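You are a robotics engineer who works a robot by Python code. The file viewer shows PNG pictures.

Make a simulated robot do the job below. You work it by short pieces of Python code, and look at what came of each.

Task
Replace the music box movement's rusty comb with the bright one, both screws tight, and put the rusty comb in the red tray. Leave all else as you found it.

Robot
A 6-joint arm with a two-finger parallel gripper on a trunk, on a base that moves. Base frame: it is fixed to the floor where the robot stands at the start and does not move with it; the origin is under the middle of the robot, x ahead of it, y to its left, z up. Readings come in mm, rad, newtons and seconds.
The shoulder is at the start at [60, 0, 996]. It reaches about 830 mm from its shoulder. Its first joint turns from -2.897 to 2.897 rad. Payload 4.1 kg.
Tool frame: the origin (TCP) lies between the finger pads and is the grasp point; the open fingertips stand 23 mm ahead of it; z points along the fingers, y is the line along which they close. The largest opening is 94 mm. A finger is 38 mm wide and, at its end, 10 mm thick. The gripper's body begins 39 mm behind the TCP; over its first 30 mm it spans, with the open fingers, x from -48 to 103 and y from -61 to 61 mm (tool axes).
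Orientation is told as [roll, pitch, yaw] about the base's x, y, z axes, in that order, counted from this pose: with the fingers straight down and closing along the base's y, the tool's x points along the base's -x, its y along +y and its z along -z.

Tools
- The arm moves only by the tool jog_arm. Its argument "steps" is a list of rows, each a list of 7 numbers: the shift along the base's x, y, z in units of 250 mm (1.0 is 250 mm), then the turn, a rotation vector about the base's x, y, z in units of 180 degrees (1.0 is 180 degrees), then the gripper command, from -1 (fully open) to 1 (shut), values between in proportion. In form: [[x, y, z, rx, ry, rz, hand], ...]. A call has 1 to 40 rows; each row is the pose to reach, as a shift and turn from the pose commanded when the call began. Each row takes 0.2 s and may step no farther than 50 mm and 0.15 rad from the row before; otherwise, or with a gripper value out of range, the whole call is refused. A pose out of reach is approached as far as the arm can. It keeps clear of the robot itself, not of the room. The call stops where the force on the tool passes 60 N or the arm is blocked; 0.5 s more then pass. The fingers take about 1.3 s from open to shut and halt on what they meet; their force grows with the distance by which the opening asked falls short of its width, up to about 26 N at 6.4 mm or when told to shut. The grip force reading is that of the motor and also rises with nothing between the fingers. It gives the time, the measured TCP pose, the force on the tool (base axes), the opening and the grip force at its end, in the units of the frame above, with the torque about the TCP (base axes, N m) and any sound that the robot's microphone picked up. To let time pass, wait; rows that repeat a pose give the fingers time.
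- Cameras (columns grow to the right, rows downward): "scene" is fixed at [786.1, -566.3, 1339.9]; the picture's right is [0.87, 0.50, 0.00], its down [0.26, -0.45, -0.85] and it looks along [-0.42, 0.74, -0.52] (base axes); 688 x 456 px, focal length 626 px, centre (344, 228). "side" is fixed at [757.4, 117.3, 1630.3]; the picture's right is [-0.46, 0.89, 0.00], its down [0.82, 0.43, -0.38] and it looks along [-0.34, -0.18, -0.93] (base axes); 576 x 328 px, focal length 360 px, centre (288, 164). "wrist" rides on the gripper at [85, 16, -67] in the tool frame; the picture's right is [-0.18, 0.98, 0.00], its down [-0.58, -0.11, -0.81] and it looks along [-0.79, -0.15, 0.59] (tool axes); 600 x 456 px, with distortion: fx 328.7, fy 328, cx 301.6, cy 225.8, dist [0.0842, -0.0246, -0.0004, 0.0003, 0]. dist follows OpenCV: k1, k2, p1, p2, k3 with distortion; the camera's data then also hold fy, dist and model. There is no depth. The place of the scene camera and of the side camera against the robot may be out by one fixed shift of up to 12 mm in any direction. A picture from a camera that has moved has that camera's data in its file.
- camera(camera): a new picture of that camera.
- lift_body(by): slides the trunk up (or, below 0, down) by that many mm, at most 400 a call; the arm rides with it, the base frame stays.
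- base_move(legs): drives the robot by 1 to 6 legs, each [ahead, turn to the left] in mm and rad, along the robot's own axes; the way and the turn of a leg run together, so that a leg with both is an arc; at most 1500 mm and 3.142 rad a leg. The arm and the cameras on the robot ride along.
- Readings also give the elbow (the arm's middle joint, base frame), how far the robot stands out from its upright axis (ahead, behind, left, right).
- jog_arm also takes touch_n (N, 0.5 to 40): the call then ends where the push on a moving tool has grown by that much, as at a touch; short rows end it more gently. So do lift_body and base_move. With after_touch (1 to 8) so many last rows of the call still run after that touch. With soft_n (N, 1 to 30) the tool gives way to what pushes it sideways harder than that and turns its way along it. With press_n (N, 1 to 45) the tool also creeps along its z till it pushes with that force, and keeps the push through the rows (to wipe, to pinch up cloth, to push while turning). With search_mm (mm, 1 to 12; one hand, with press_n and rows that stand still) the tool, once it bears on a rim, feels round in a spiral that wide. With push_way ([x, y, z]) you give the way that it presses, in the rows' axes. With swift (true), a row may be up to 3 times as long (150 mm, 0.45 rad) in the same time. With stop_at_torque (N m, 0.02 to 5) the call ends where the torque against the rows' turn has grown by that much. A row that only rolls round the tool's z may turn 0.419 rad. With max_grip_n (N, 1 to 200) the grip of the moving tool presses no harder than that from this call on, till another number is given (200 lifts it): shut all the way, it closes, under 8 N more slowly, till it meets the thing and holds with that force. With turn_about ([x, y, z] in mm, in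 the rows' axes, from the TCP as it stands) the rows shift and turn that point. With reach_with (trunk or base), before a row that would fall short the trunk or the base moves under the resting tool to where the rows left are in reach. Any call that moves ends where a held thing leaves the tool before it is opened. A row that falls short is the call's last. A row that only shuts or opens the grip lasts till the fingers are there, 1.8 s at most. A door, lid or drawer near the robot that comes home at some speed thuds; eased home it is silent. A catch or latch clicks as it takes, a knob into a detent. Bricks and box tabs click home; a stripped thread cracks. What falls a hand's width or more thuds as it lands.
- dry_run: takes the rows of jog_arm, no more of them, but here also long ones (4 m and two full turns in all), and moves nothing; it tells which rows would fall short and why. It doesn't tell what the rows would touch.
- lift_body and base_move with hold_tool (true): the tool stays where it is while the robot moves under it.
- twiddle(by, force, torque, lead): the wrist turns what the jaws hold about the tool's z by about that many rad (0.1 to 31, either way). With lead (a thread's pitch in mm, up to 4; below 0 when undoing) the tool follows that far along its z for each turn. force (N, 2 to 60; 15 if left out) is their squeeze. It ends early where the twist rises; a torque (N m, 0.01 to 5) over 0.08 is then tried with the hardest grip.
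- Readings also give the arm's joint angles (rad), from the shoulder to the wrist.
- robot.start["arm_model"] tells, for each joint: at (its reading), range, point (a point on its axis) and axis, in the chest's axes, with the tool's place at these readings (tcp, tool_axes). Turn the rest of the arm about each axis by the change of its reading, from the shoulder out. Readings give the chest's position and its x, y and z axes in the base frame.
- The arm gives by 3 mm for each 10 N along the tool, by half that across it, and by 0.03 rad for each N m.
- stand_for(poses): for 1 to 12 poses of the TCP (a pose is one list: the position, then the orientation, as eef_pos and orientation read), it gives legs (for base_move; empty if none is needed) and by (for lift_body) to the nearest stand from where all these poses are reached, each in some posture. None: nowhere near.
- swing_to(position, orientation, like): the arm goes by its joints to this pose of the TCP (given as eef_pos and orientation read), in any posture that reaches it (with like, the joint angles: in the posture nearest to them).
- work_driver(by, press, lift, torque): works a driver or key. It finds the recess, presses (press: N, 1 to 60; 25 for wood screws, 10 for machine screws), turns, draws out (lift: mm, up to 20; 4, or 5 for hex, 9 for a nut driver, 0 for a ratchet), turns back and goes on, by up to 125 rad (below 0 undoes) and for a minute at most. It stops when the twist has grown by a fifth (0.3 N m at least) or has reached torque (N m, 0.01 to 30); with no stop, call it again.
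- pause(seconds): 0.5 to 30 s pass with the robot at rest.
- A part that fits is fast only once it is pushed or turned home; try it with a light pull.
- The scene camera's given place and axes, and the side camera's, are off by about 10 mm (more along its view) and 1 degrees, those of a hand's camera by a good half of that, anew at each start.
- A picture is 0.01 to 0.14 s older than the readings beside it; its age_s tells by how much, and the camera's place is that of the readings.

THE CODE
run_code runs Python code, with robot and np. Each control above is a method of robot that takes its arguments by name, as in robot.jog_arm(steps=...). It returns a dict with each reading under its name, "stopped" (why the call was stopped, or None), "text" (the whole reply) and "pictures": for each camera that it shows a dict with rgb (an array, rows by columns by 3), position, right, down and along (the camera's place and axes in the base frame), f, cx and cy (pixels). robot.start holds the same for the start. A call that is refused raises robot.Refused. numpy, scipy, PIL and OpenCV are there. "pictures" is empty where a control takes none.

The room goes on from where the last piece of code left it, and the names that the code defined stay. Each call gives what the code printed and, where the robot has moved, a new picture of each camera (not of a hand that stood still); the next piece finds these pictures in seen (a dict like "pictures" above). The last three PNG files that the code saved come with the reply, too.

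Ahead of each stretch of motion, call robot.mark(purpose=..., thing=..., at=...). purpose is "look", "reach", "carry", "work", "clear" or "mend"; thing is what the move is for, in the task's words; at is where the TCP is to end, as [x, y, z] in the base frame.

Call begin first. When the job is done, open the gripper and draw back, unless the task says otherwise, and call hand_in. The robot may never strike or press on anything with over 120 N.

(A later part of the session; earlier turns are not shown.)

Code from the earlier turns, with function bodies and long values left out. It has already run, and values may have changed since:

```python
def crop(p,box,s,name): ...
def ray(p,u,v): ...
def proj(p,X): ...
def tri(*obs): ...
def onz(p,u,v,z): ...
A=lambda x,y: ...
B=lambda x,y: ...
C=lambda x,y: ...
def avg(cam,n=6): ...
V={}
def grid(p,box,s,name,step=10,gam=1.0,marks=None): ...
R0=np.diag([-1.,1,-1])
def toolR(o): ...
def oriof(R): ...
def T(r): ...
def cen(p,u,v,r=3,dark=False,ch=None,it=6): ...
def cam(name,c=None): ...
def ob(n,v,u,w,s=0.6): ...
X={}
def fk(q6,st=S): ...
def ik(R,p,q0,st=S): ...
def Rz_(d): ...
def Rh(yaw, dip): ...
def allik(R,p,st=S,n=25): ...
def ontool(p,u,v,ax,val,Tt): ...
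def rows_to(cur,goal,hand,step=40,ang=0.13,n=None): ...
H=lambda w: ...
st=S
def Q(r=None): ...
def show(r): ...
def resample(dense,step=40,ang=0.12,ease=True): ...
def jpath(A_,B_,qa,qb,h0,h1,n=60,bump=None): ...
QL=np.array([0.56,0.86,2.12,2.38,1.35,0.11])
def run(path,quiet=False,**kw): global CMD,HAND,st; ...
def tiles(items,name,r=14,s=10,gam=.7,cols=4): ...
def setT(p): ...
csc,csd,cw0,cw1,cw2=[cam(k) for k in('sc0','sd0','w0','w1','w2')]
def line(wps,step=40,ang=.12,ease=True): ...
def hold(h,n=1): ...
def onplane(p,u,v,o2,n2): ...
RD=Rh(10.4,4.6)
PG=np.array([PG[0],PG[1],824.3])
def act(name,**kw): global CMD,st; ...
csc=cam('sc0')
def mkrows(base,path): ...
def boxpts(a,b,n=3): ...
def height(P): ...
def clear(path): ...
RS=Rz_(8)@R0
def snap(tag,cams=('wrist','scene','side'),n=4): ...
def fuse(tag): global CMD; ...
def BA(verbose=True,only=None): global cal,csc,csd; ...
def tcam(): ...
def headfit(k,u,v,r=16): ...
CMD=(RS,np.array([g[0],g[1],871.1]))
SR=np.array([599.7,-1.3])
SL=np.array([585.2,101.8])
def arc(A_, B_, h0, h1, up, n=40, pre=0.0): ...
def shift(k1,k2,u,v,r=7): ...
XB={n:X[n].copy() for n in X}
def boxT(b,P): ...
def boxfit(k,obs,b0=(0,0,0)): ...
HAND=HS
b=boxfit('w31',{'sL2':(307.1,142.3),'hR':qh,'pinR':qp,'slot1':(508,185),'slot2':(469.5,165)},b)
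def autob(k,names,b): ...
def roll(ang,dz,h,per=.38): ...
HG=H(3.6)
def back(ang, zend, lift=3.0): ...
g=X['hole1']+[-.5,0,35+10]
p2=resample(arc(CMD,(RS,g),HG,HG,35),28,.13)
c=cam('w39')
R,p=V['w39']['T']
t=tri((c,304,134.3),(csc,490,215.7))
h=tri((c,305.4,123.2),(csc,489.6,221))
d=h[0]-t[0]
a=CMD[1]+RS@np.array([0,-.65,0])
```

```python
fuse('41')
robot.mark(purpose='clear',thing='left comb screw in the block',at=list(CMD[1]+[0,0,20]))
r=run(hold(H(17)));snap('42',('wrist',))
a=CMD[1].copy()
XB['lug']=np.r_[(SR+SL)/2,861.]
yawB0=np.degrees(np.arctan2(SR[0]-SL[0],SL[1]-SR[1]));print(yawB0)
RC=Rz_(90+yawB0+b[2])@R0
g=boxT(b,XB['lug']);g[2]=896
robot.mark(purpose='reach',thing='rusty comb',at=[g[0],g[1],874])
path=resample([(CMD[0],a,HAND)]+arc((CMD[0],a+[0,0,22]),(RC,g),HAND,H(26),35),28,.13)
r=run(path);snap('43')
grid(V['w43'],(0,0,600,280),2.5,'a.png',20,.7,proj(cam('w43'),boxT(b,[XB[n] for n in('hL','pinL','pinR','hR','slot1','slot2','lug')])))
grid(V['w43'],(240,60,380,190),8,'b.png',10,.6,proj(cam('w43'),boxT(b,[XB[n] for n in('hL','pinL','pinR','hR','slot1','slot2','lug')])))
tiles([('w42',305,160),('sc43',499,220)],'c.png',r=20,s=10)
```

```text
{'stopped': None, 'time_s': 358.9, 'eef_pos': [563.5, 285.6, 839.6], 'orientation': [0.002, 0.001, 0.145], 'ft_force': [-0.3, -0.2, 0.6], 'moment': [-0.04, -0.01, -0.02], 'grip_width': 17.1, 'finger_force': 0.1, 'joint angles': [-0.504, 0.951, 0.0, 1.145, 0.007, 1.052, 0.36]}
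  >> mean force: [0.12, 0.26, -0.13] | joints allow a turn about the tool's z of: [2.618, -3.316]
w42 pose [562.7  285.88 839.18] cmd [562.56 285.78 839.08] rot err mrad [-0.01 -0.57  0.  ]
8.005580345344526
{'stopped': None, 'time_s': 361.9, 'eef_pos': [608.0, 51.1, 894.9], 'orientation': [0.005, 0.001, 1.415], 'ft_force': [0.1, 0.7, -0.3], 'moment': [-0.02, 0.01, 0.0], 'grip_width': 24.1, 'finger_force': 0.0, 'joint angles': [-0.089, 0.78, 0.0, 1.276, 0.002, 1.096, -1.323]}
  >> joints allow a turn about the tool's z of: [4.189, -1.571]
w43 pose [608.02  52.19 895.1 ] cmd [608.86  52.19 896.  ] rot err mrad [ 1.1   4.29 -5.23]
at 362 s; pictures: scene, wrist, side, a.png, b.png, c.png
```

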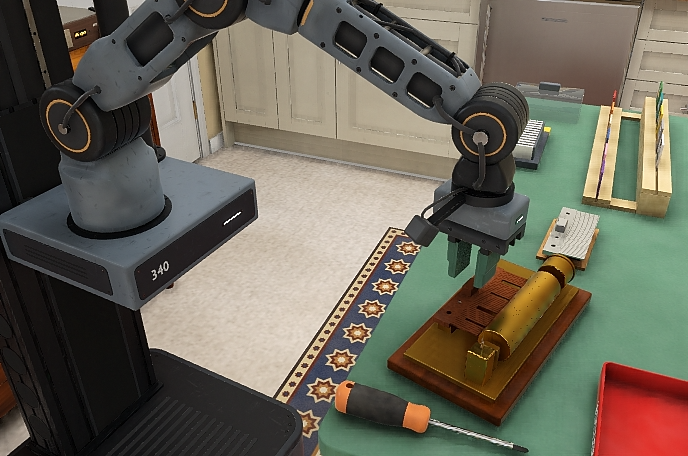

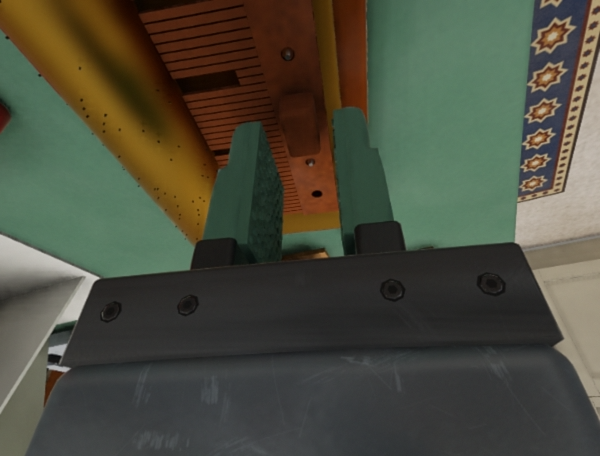

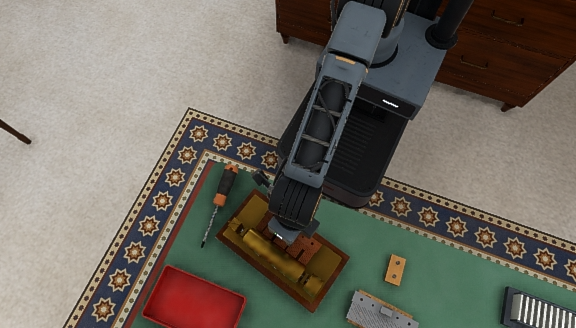

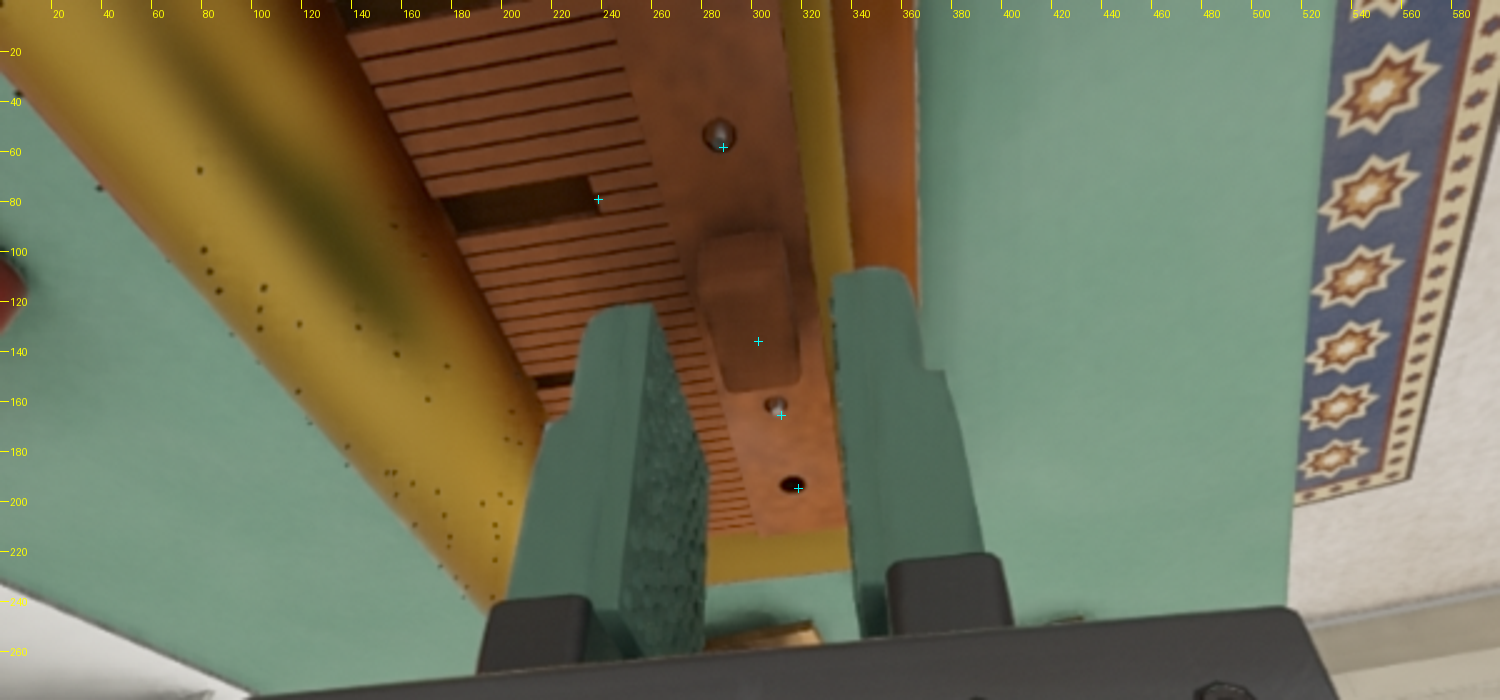

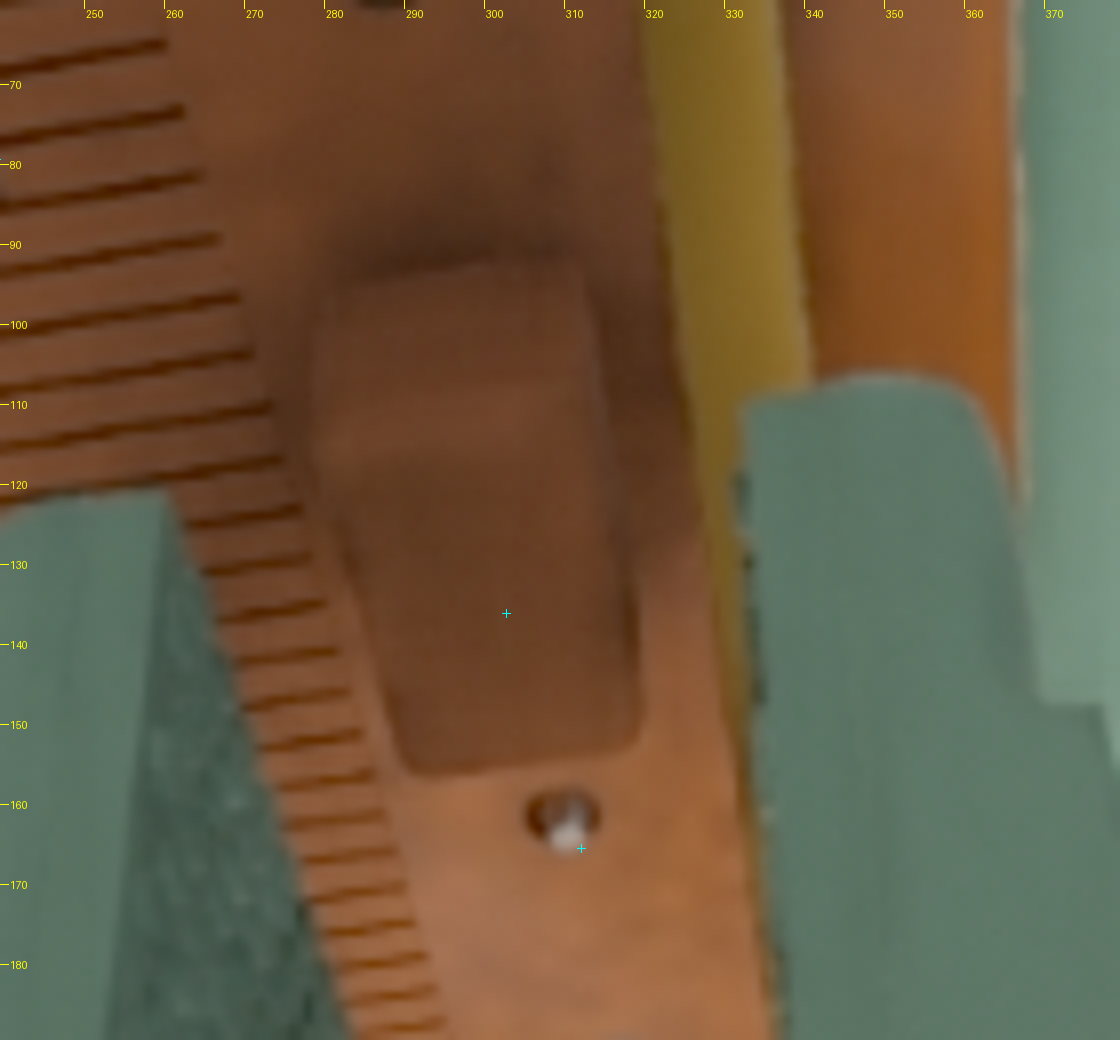

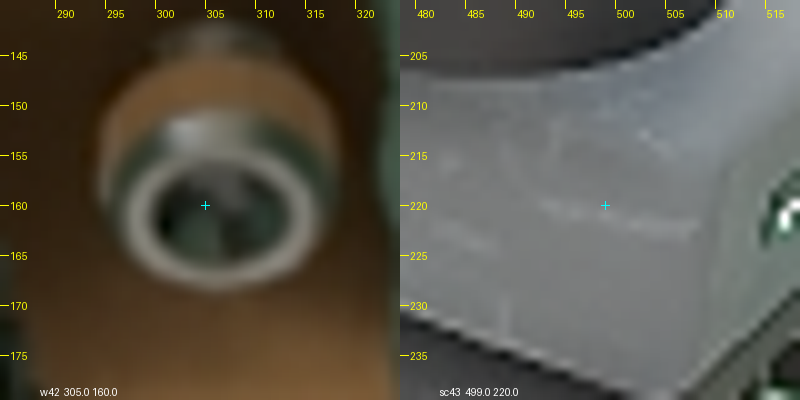

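```python
c=cam('w43')
qL=cen(V['w43'],317,193,r=8,dark=True,ch=0)
b=boxfit('w43',{'hL':qL,'pinL':(310.2,164.2),'pinR':(287.7,57.2),'slot2':(237.3,77.7)},b)
def inv(b,P): return (np.asarray(P)-[b[0],b[1],0]-np.r_[SR,0])@Rz_(b[2])+np.r_[SR,0]
def loc(P): return (np.asarray(P)-np.r_[(SR+SL)/2,0])@Rz_(yawB0)
print('base',[loc(inv(b,onz(c,*q,849+b[3]))) for q in[(280,95),(311.5,91)]])
for z in(859,861,863):print(z,[loc(inv(b,onz(c,*q,z+b[3]))) for q in[(278.3,112),(315.3,107),(290,157),(319.8,153.3)]])
print('pins',loc(XB['pinR']),loc(XB['pinL']),'corner',loc(XB['cornR']))
lugc=np.mean([onz(c,*q,861+b[3]) for q in[(278.3,112),(315.3,107),(290,157),(319.8,153.3)]],0);print(lugc,loc(inv(b,lugc)))
fuse('43')
RC=Rz_(90+yawB0+b[2])@R0
g=np.r_[lugc[:2],873.6+b[3]]
r=run(line([(RC,g+[0,0,12],HAND),(RC,g,HAND)],step=8))
snap('44',('wrist',))
r=run(hold(1));snap('45')
grid(V['w45'],(0,0,600,280),2.5,'a.png',20,.7)
```

```text
box [  1.5    1.68 -17.2   -0.6 ] res [ 0.17  0.67 -0.06  0.34 -0.29 -0.33  0.25 -0.17]
base [array([  6.64, -11.68, 848.4 ]), array([ -6.36, -11.17, 848.4 ])]
859 [array([  7.19, -10.94, 858.4 ]), array([ -7.56, -10.58, 858.4 ]), array([  7.37,  12.98, 858.4 ]), array([ -6.32,  13.19, 858.4 ])]
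861 [array([  6.79, -12.32, 860.4 ]), array([ -7.69, -11.97, 860.4 ]), array([  6.97,  11.17, 860.4 ]), array([ -6.48,  11.39, 860.4 ])]
863 [array([  6.4, -13.7, 862.4]), array([ -7.83, -13.36, 862.4 ]), array([  6.57,   9.37, 862.4 ]), array([ -6.63,   9.58, 862.4 ])]
pins [  0.22 -27.05 850.79] [  0.05  27.12 850.76] corner [-11.03 -70.22 848.99]
[609.35  51.36 860.4 ] [ -0.1   -0.43 860.4 ]
{'stopped': None, 'time_s': 363.8, 'eef_pos': [609.3, 50.0, 874.3], 'orientation': [-0.002, 0.007, 1.413], 'ft_force': [-0.1, 0.3, 0.2], 'moment': [0.01, 0.0, 0.02], 'grip_width': 24.1, 'finger_force': 0.1, 'joint angles': [-0.089, 0.81, 0.0, 1.293, -0.009, 1.044, -1.316]}
  >> joints allow a turn about the tool's z of: [4.189, -1.571]
w44 pose [609.86  50.61 873.71] cmd [609.35  51.36 873.  ] rot err mrad [-7.05 -1.68  3.05]
{'stopped': None, 'time_s': 364.8, 'eef_pos': [609.4, 50.4, 874.2], 'orientation': [-0.004, 0.007, 1.413], 'ft_force': [0.2, -0.9, 0.3], 'moment': [-0.05, 0.03, 0.03], 'grip_width': 13.7, 'finger_force': 26.8, 'joint angles': [-0.089, 0.81, 0.0, 1.293, -0.007, 1.042, -1.316]}
  >> mean force: [0.23, 0.01, 0.06] | joints allow a turn about the tool's z of: [4.189, -1.571]
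w45 pose [609.92  51.02 873.57] cmd [609.35  51.36 873.  ] rot err mrad [-7.13 -2.92  3.19]
at 365 s; pictures: scene, wrist, side, a.png
```

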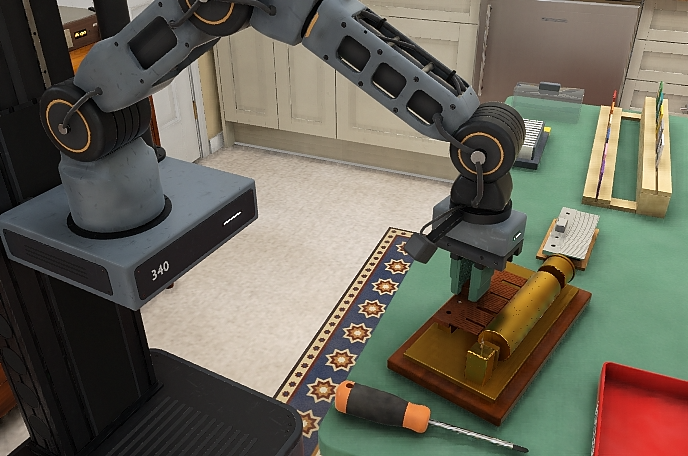

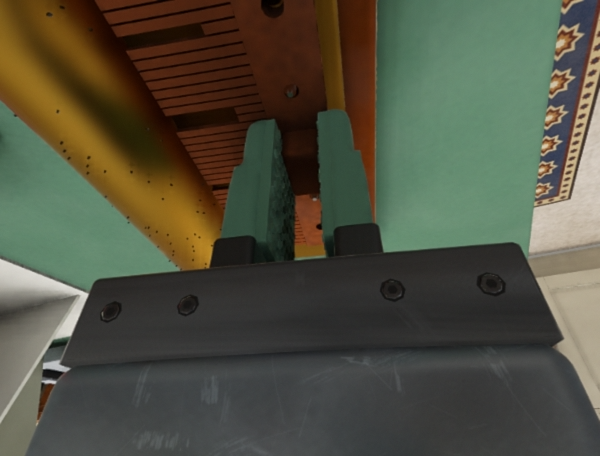

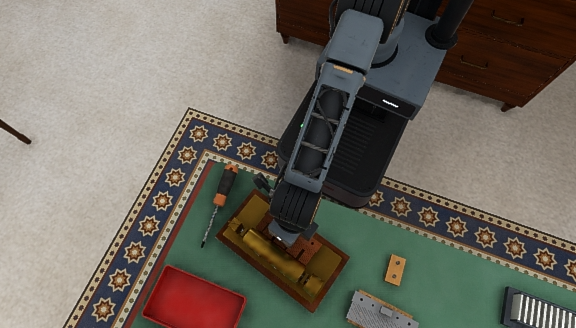

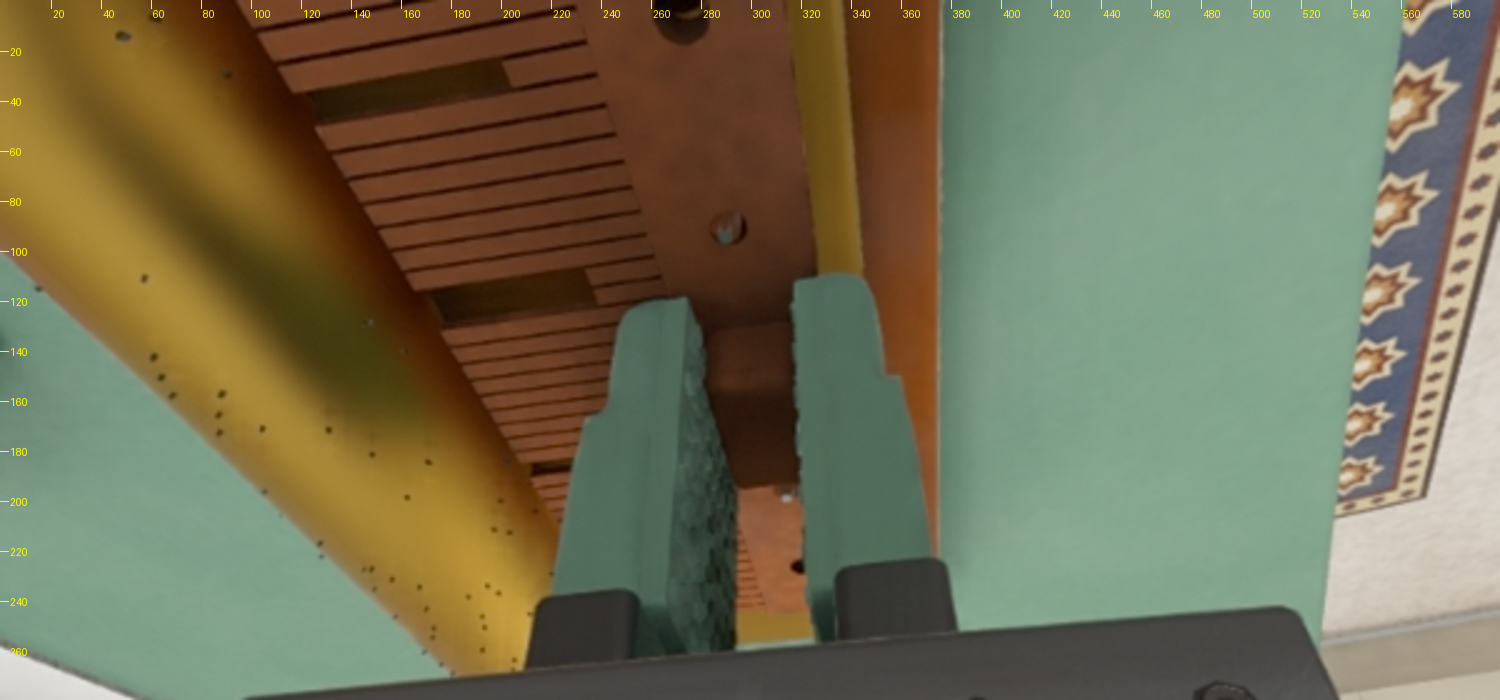

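```python
pv=np.r_[SR+b[:2],0];A0=CMD
path=[]
for t in np.linspace(0,1,11)[1:]:
    s=3*t*t-2*t**3;Rr=Rz_(17.2*s)
    path.append((Rr@A0[0],Rr@(A0[1]-pv)+pv-np.r_[b[:2],0]*s,1))
robot.mark(purpose='mend',thing='music box movement: turn it back as it stood',at=list(path[-1][1]))
r=run(path,touch_n=18);snap('46')
print([shift('sc0','sc46',*q) for q in[(400,373),(527,409),(553,270)]],[shift('sd0','sd46',*q) for q in[(222,251),(338,295),(355,233)]])
r=act('pause',seconds=.5) if False else r
grid(V['w46'],(0,0,600,280),2.5,'a.png',20,.7)
```

```text
{'stopped': None, 'time_s': 367.3, 'eef_pos': [596.0, 49.1, 874.1], 'orientation': [-0.015, 0.004, 1.687], 'ft_force': [10.2, -1.4, 0.2], 'moment': [-0.07, -0.19, -0.7], 'grip_width': 17.0, 'finger_force': 26.2, 'joint angles': [-0.087, 0.756, 0.0, 1.388, -0.002, 0.99, -1.595]}
  >> joints allow a turn about the tool's z of: [4.538, -1.396]
w46 pose [596.09  49.23 874.43] cmd [592.41  49.81 873.  ] rot err mrad [ -1.68 -14.9  -23.16]
[array([-1.45, -1.87]), array([ 2.41, -1.82]), array([10.37,  3.51])] [array([ -3.39, -12.15]), array([-6.36, 10.86]), array([-3.06, 12.26])]
at 367 s; pictures: scene, wrist, side, a.png
```

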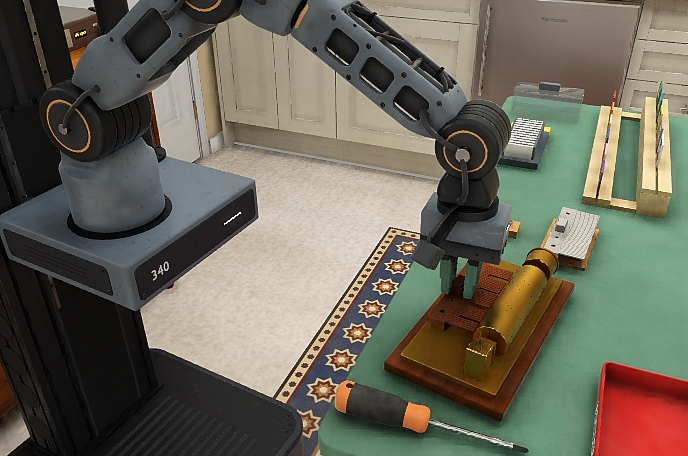

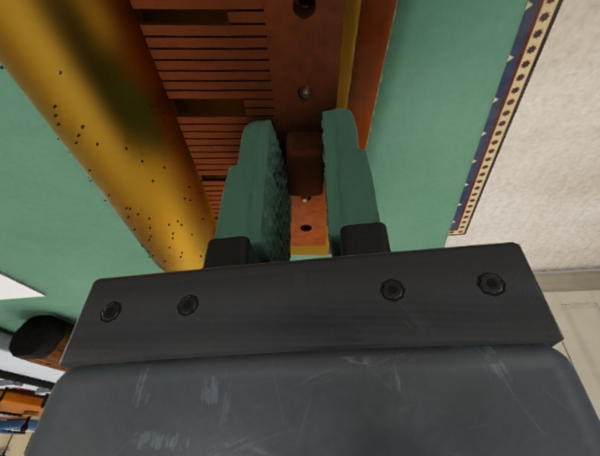

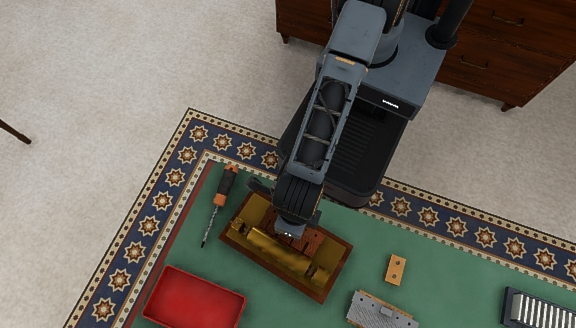

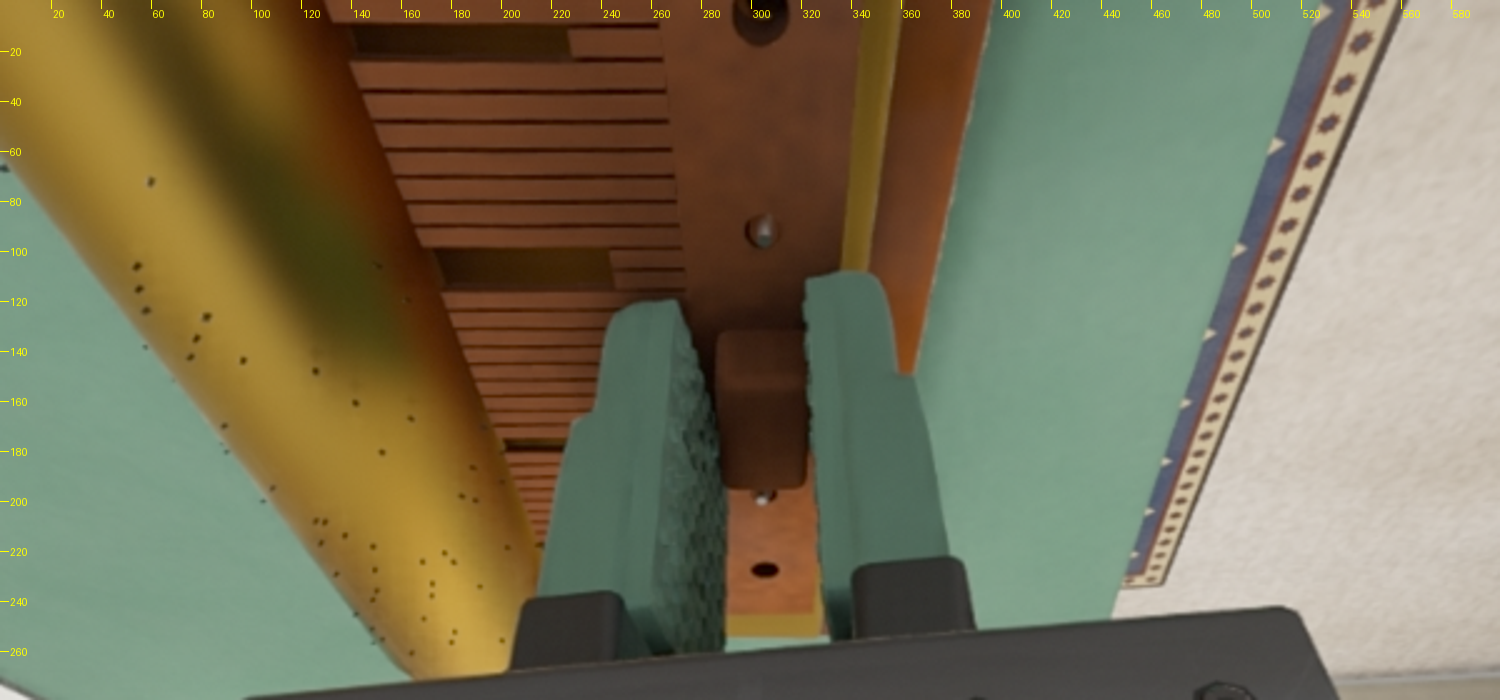

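```python
qL=cen(V['w46'],305.5,227,r=8,dark=True,ch=0)
b=boxfit('w46',{'hL':qL,'pinL':(304.5,199),'pinR':(305.3,95.5),'slot2':(244,107.5),'slot1':(227.5,16.5),'hR':(303.7,4)},[-7,0,-12])
yaw=90+yawB0+b[2];print(yaw)
g=np.r_[boxT(b,XB['lug'])[:2]+[0,-.5],873.0];print(g)
r=run(line([(Rz_(yaw)@R0,g,1)],step=1,ang=.035))
r=run(hold(1,3));snap('47')
grid(V['w47'],(0,0,600,280),2.5,'a.png',20,.7)
```

```text
box [ -5.52   0.1  -10.6    0.34] res [ 0.2  -0.07  0.95  1.03 -1.28 -0.51  0.18 -1.33 -0.13 -0.5   0.4   1.28]
87.40299654850918
[596.54  50.3  873.  ]
{'stopped': None, 'time_s': 369.1, 'eef_pos': [596.4, 49.3, 874.8], 'orientation': [0.001, 0.007, 1.524], 'ft_force': [0.5, 0.2, 1.7], 'moment': [0.1, -0.02, 0.03], 'grip_width': 13.4, 'finger_force': 26.6, 'joint angles': [-0.089, 0.77, 0.0, 1.367, -0.007, 1.014, -1.428]}
  >> joints allow a turn about the tool's z of: [4.363, -1.571]
{'stopped': None, 'time_s': 369.7, 'eef_pos': [596.3, 49.2, 874.8], 'orientation': [-0.001, 0.004, 1.522], 'ft_force': [0.9, 0.5, 1.7], 'moment': [-0.22, -0.04, -0.08], 'grip_width': 13.4, 'finger_force': 25.8, 'joint angles': [-0.089, 0.77, 0.0, 1.367, -0.005, 1.012, -1.426]}
  >> mean force: [0.73, 0.9, 0.94] | joints allow a turn about the tool's z of: [4.363, -1.571]
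w47 pose [596.17  50.09 874.95] cmd [596.54  50.3  873.  ] rot err mrad [-4.01 -1.15 -3.03]
at 370 s; pictures: scene, wrist, side, a.png
```

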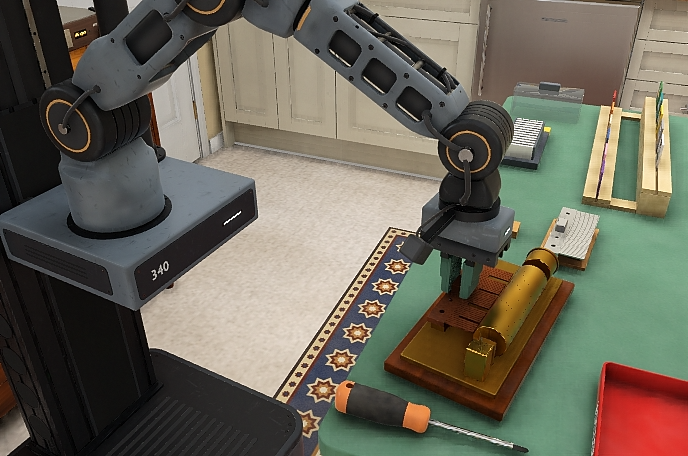

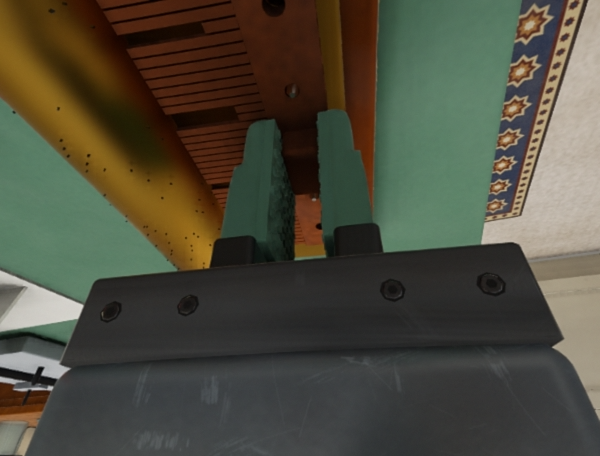

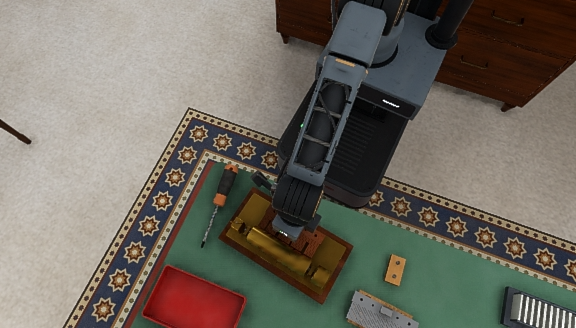

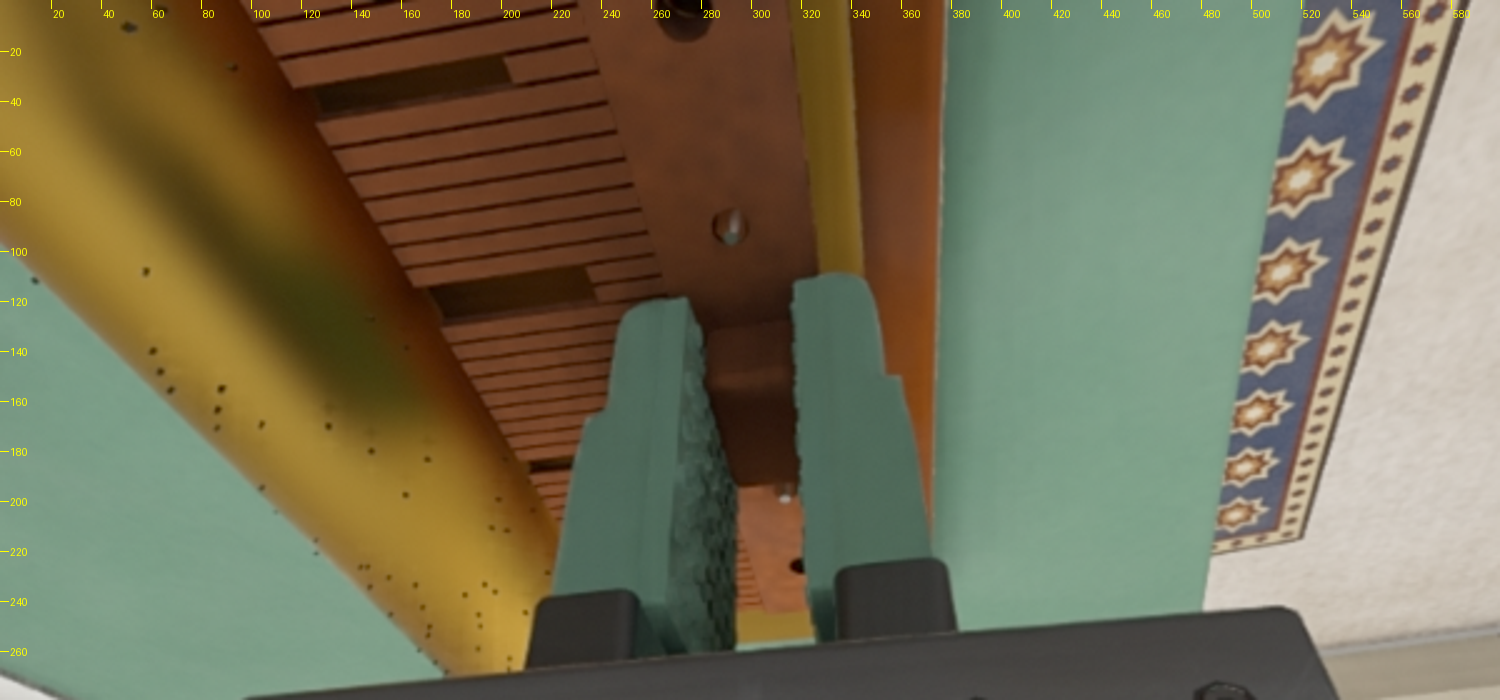

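```python
fuse('47')
robot.mark(purpose='carry',thing='rusty comb to the red tray',at=[824,-57,836])
r=run(line([(CMD[0],CMD[1]+[0,0,12],1)],step=1.5,ease=False),touch_n=7);snap('48')
grid(V['w48'],(0,0,600,280),2.5,'a.png',20,.7)
grid(V['sc48'],(400,230,540,360),7,'b.png',10,.7)
```

```text
{'stopped': None, 'time_s': 371.8, 'eef_pos': [596.2, 50.3, 884.6], 'orientation': [0.0, 0.003, 1.524], 'ft_force': [-0.6, 0.1, -1.9], 'moment': [0.03, 0.02, -0.02], 'grip_width': 13.4, 'finger_force': 26.7, 'joint angles': [-0.089, 0.754, 0.0, 1.358, -0.003, 1.038, -1.428]}
  >> joints allow a turn about the tool's z of: [4.363, -1.571]
w48 pose [596.6   51.22 884.84] cmd [596.17  50.09 886.95] rot err mrad [0.74 1.94 1.82]
at 372 s; pictures: scene, wrist, side, a.png, b.png
```

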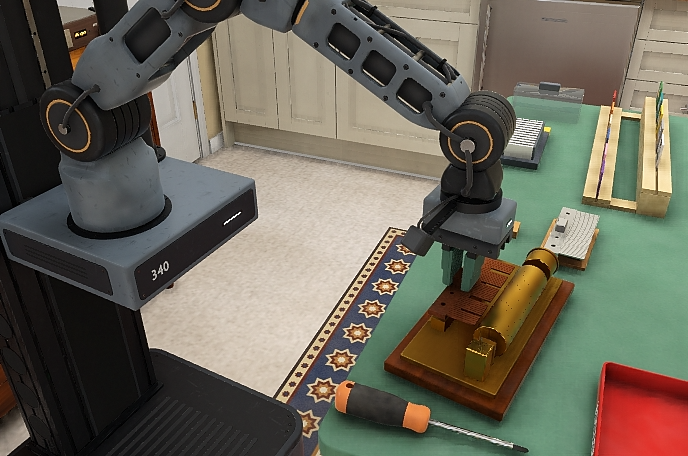

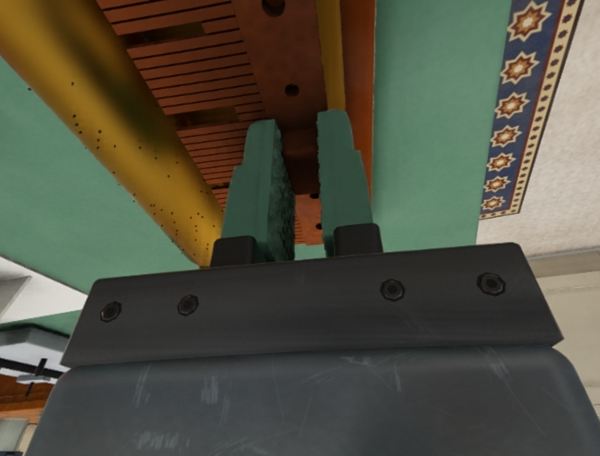

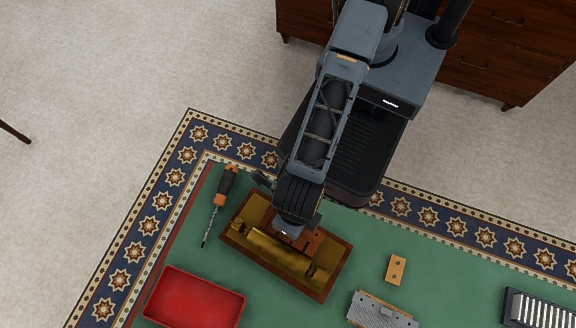

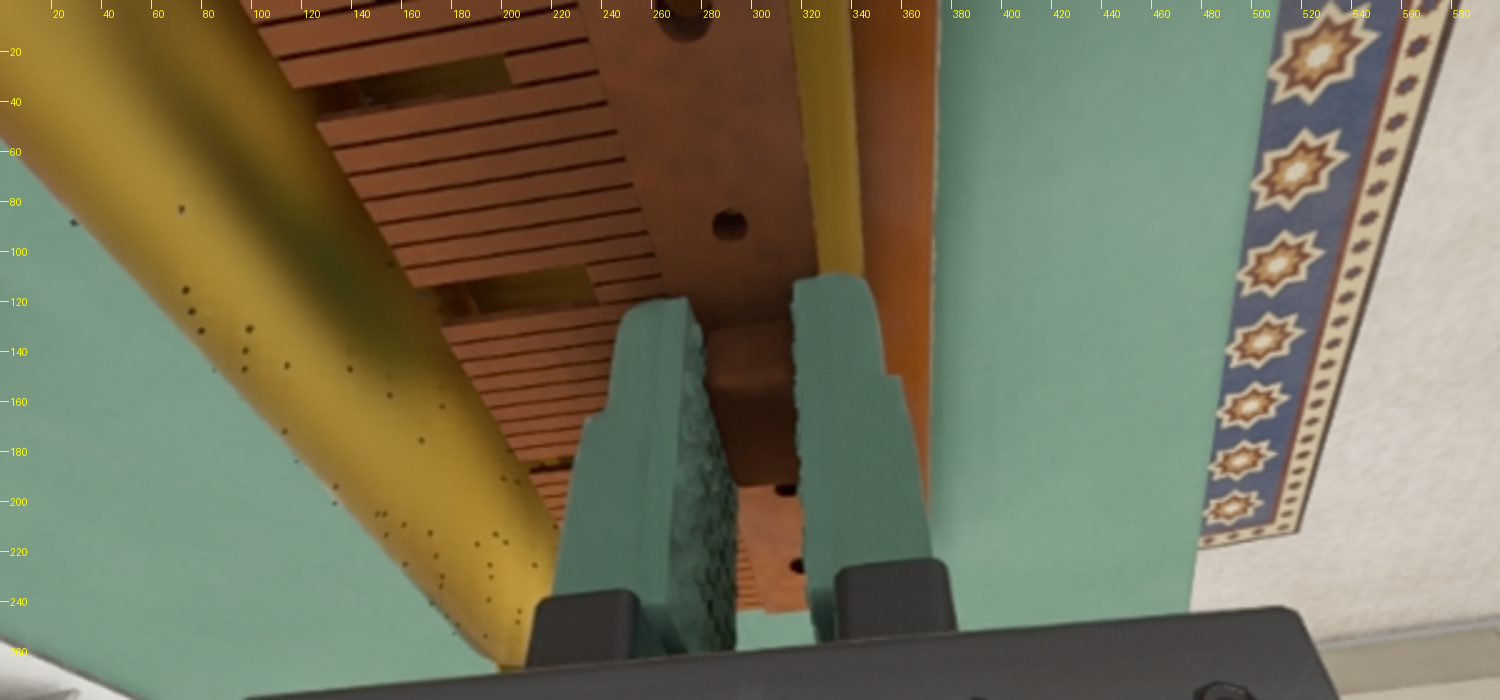

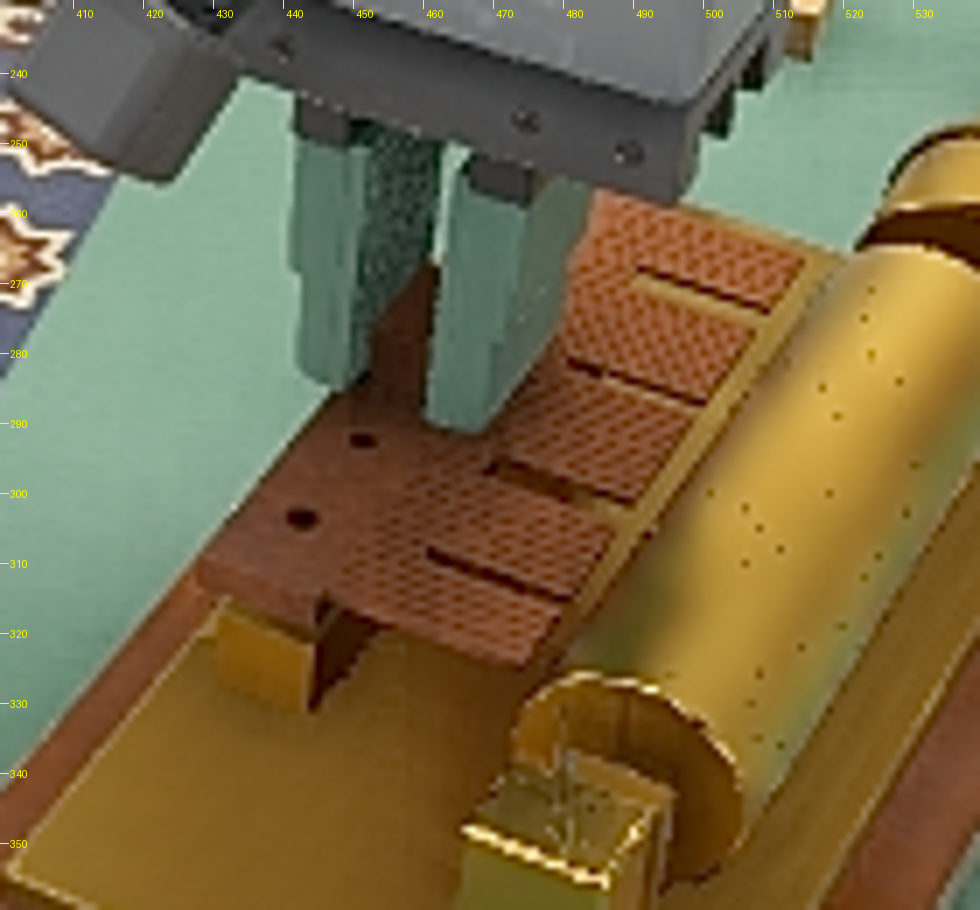

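```python
print(tri((csc,296,420),(csd,374,186)))
for z in(200,250,300,350):print(z,onz(csd,325,186,z),onz(csd,283,160,z),onz(csc,294,430,z))
print(onz(csd,325,199,40))
RT=Rz_(97.3)@R0
print(robot.stand_for(poses=[[826,-57,836]+list(oriof(RT)),[826,-57,900]+list(oriof(RT)),[668,297,850]+list(oriof(RT)),[592,50,874]+list(oriof(RT))])['text'])
st2=dict(st);
for dx in(120,140,160):
    st2['chest position']=list(np.array(st['chest position'])+[dx,0,0])
    print(dx,[ik(RT,np.array(p,float),Q(),st2) for p in([826,-57,832],[826,-57,920])],ik(RD,PG,QL,st2),ik(RD,PG+[0,0,45],QL,st2))
print(st['chest position'],st['robot x, y, heading'])
```

```text
(array([193.99, 215.17, 232.09]), array([16.33, 16.33]))
200 [258.95  34.46 200.  ] [ 237.26 -176.04  200.  ] [207.2  209.79 200.  ]
250 [276.65  37.38 250.  ] [ 255.72 -165.74  250.  ] [232.72 175.38 250.  ]
300 [294.35  40.29 300.  ] [ 274.19 -155.44  300.  ] [258.23 140.97 300.  ]
350 [312.05  43.21 350.  ] [ 292.65 -145.14  350.  ] [283.75 106.56 350.  ]
[258.94  52.26  40.  ]
legs: [[0.0, 0.464], [335.4, 0.0], [0.0, -0.464]]
by: 100.0
120 [(array([ 0.09,  1.33,  0.43,  0.  ,  1.38, -1.79]), np.float64(5.518862512464424e-09)), (array([ 0.09,  1.3 ,  0.22,  0.  ,  1.61, -1.79]), np.float64(0.015097894002514817))] (array([ 0.69,  0.84,  2.34,  2.27,  1.52, -0.03]), np.float64(1.4723641201052482e-09)) (array([0.69, 0.67, 2.41, 2.27, 1.45, 0.05]), np.float64(4.318497886401719e-09))
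140 [(array([ 0.1 ,  1.15,  0.76,  0.  ,  1.22, -1.79]), np.float64(1.4829907410388272e-13)), (array([ 0.1 ,  1.07,  0.66,  0.  ,  1.41, -1.79]), np.float64(5.849880607459737e-09))] (array([ 0.74,  0.84,  2.38,  2.23,  1.54, -0.07]), np.float64(1.775466459547715e-13)) (array([0.74, 0.66, 2.45, 2.22, 1.48, 0.02]), np.float64(8.585493463653112e-11))
160 [(array([ 0.1 ,  1.05,  0.96,  0.  ,  1.13, -1.79]), np.float64(1.9379209786051883e-13)), (array([ 0.1 ,  0.95,  0.88,  0.  ,  1.31, -1.79]), np.float64(3.3270294483368535e-10))] (array([ 0.79,  0.84,  2.43,  2.17,  1.56, -0.1 ]), np.float64(4.4765600412381883e-10)) (array([ 0.79,  0.66,  2.5 ,  2.17,  1.5 , -0.01]), np.float64(1.219083488484903e-11))
[-8.4, 0.5, 997.5] [-1.5, 2.7, 0.004]
at 372 s; pictures: scene, wrist, side
```

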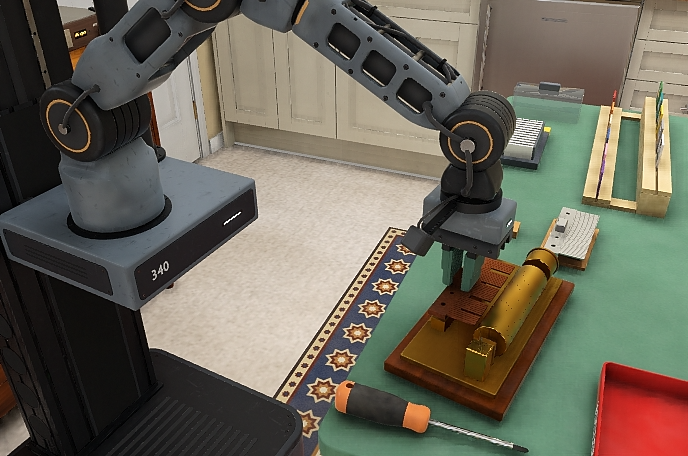

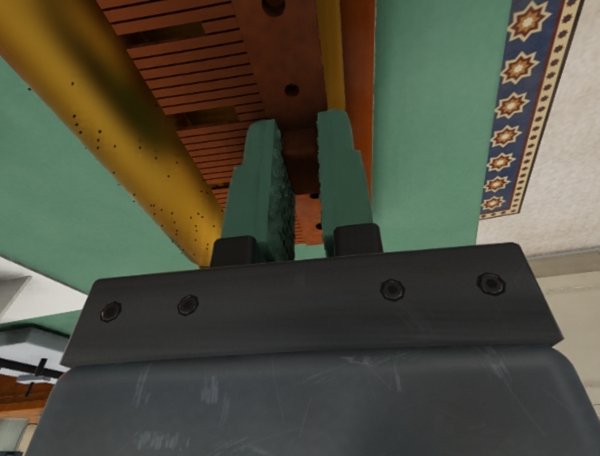

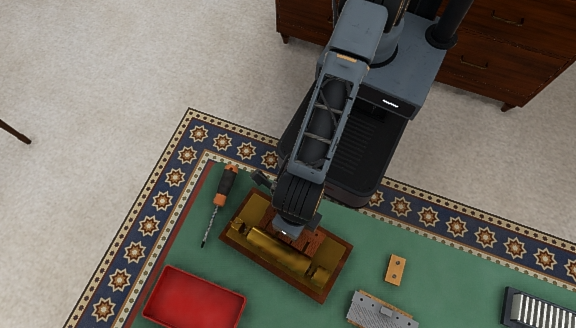

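```python
fuse('48')
r=run(line([(CMD[0],CMD[1]+[-2,0,25],1),(Rz_(92)@R0,CMD[1]+[0,-20,60],1)],step=18))
snap('49',('scene','wrist'))
if not r['stopped']:
    r=act('base_move',legs=[[150,0]]);print(r['robot x, y, heading'],r['chest position'])
    snap('50');fuse('50')
    g=np.array([826,-57,885.])
    D=[(CMD[0],CMD[1],1)]+[(Ri,np.r_[p[:2],CMD[1][2]+(g[2]-CMD[1][2])*t**3],1) for t,(Ri,p,_) in zip(np.linspace(0,1,40),arc(CMD,(RT,g),1,1,0))]
    path=resample(D,22,.1);dr=robot.dry_run(steps=mkrows(CMD,path+[(RT,g-[0,0,50],1)]))['text'];print(dr)
    if 'every row' in dr and not r['stopped']:
        r=run(path);snap('51')
        grid(V['sc50'],(400,230,540,360),7,'b.png',10,.7)
```

```text
{'stopped': None, 'time_s': 373.3, 'eef_pos': [595.4, 29.7, 946.6], 'orientation': [-0.005, 0.001, 1.604], 'ft_force': [0.5, 0.0, -3.2], 'moment': [0.0, 0.01, 0.0], 'grip_width': 13.4, 'finger_force': 25.5, 'joint angles': [-0.051, 0.67, 0.0, 1.311, -0.002, 1.164, -1.548]}
  >> joints allow a turn about the tool's z of: [4.538, -1.396]
w49 pose [596.14  30.87 945.77] cmd [596.6   31.22 944.84] rot err mrad [-0.99 -4.17 -0.38]
{'stopped': None, 'time_s': 375.2, 'eef_pos': [746.5, 28.7, 945.4], 'orientation': [-0.005, 0.001, 1.602], 'ft_force': [0.0, 0.2, -2.8], 'moment': [0.0, 0.02, 0.0], 'grip_width': 13.4, 'finger_force': 25.4, 'joint angles': [-0.051, 0.67, 0.0, 1.312, -0.002, 1.162, -1.548]}
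[150.8, 0.1, 0.004] [143.3, 0.2, 996.7]
w50 pose [746.79  29.74 945.08] cmd [746.5  28.7 945.4] rot err mrad [-0.2  -0.09  0.08]
every row is in reach
{'stopped': None, 'time_s': 377.3, 'eef_pos': [825.1, -56.8, 884.4], 'orientation': [0.001, 0.001, 1.696], 'ft_force': [-0.4, 0.7, -2.0], 'moment': [-0.02, -0.01, -0.03], 'grip_width': 13.4, 'finger_force': 26.5, 'joint angles': [0.094, 1.082, 0.0, 0.761, 0.0, 1.309, -1.787]}
  >> joints allow a turn about the tool's z of: [4.712, -1.222]
w51 pose [825.6 -56.  884.8] cmd [826. -57. 885.] rot err mrad [ 0.09  1.93 -2.78]
at 377 s; pictures: scene, wrist, side, b.png
```

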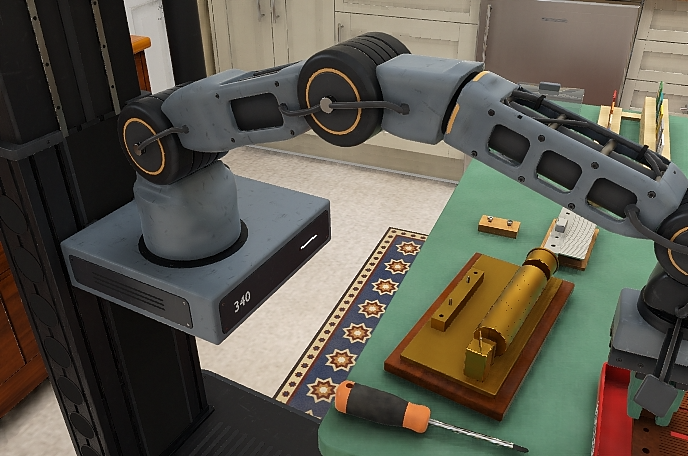

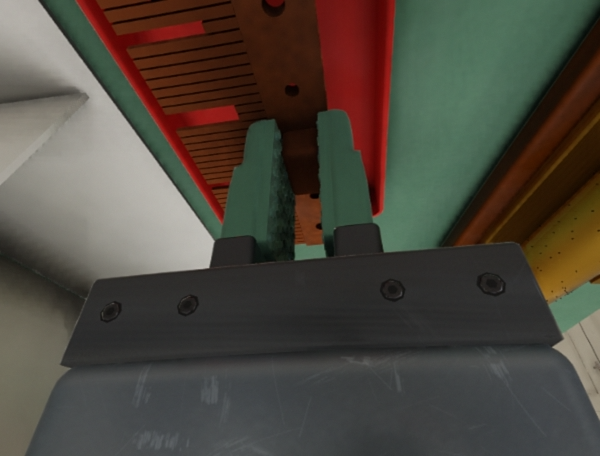

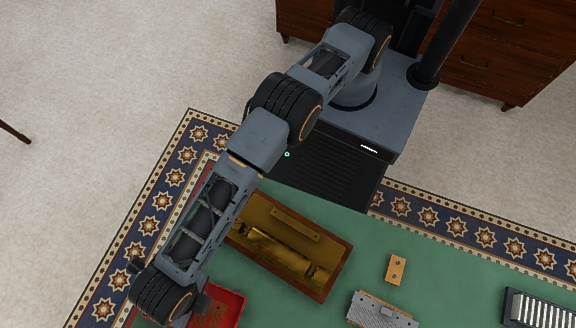

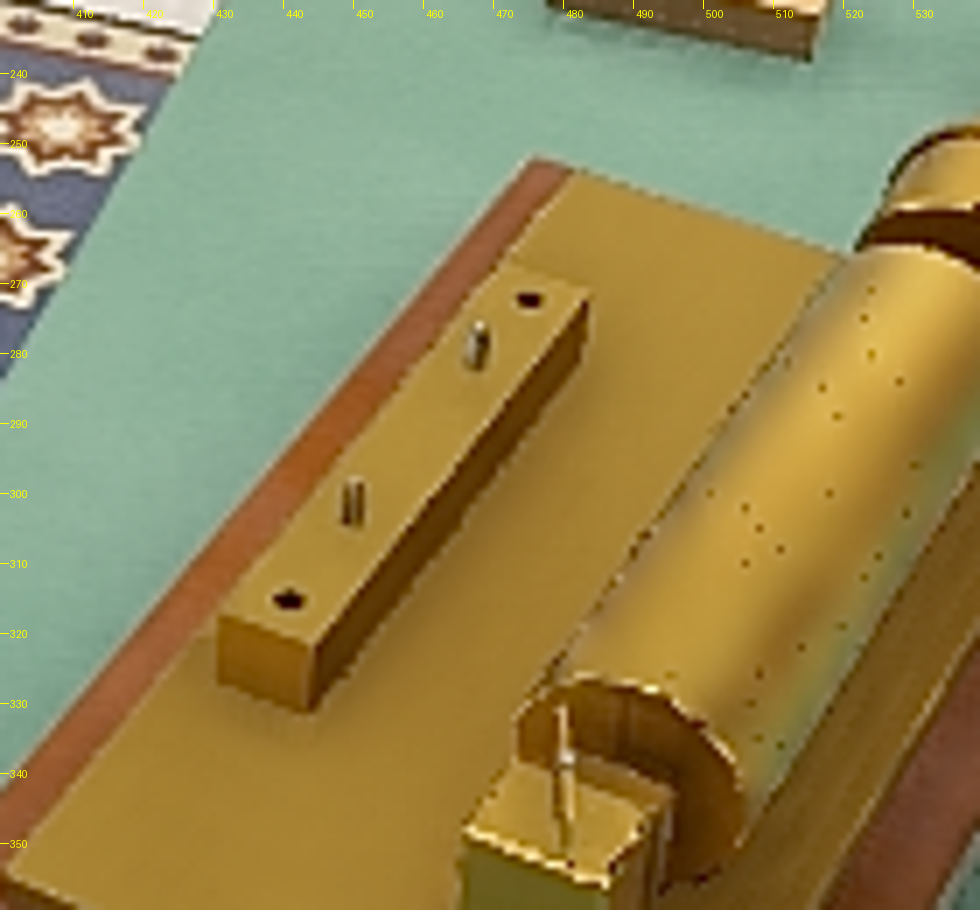

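```python
c=cam('w51');R,p=V['w51']['T']
tl=lambda P:R.T@(P-p)
near=[tl(onz(c,*q,827)) for q in[(391,20),(387,150)]];far=[tl(onz(c,*q,827)) for q in[(95,28),(190,168)]];end=tl(onz(c,378,213,827))
comb=[tl(onz(c,*q,p[2]-25.3)) for q in[(110,28),(205,178),(320,50)]]
print(near,far,end,comb)
fuse('51')
ok=far[0][1]<comb[0][1]-7 and near[0][1]>30 and end[0]<-78
print(ok)
if ok:
    r=run(line([(RT,[826,-57,843],1)],step=14))
    r=run(line([(RT,[826,-57,831],1)],step=1.5,ease=False),touch_n=3.5);snap('52')
```

```text
[array([26.56, 36.76, 57.86]), array([-36.39,  37.87,  57.88])] [array([ 42.36, -71.85,  57.65]), array([-30.19, -70.19,  57.67])] [-90.98  33.89  57.89] [array([ 53.08, -46.87,  25.19]), array([ -8.07, -46.05,  25.22]), array([37.48, 10.86, 25.31])]
True
{'stopped': None, 'time_s': 378.6, 'eef_pos': [825.2, -56.8, 843.4], 'orientation': [0.002, -0.001, 1.706], 'ft_force': [0.4, -0.4, -2.3], 'moment': [-0.02, 0.02, 0.01], 'grip_width': 13.4, 'finger_force': 26.0, 'joint angles': [0.096, 1.131, 0.0, 0.792, 0.0, 1.229, -1.798]}
  >> joints allow a turn about the tool's z of: [4.712, -1.222]
{'stopped': "stopped in row 8: the force on the tool changed by as much as was asked; the commanded pose now lies on the row's line, as far along as the tool got", 'time_s': 380.7, 'eef_pos': [825.1, -57.9, 836.2], 'orientation': [0.0, 0.005, 1.703], 'ft_force': [0.4, -0.9, -1.1], 'moment': [-0.08, -0.04, 0.02], 'grip_width': 13.4, 'finger_force': 25.6, 'joint angles': [0.096, 1.136, 0.0, 0.805, -0.007, 1.208, -1.792]}
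  >> joints allow a turn about the tool's z of: [4.712, -1.222] | stopped in row 8: the force on the tool changed by as much as was asked; the commanded pose now lies on the row's line, as far along as the tool got
w52 pose [825.15 -57.11 836.33] cmd [825.1 -57.9 836.2] rot err mrad [ 0.54  0.42 -0.09]
at 381 s; pictures: scene, wrist, side
```

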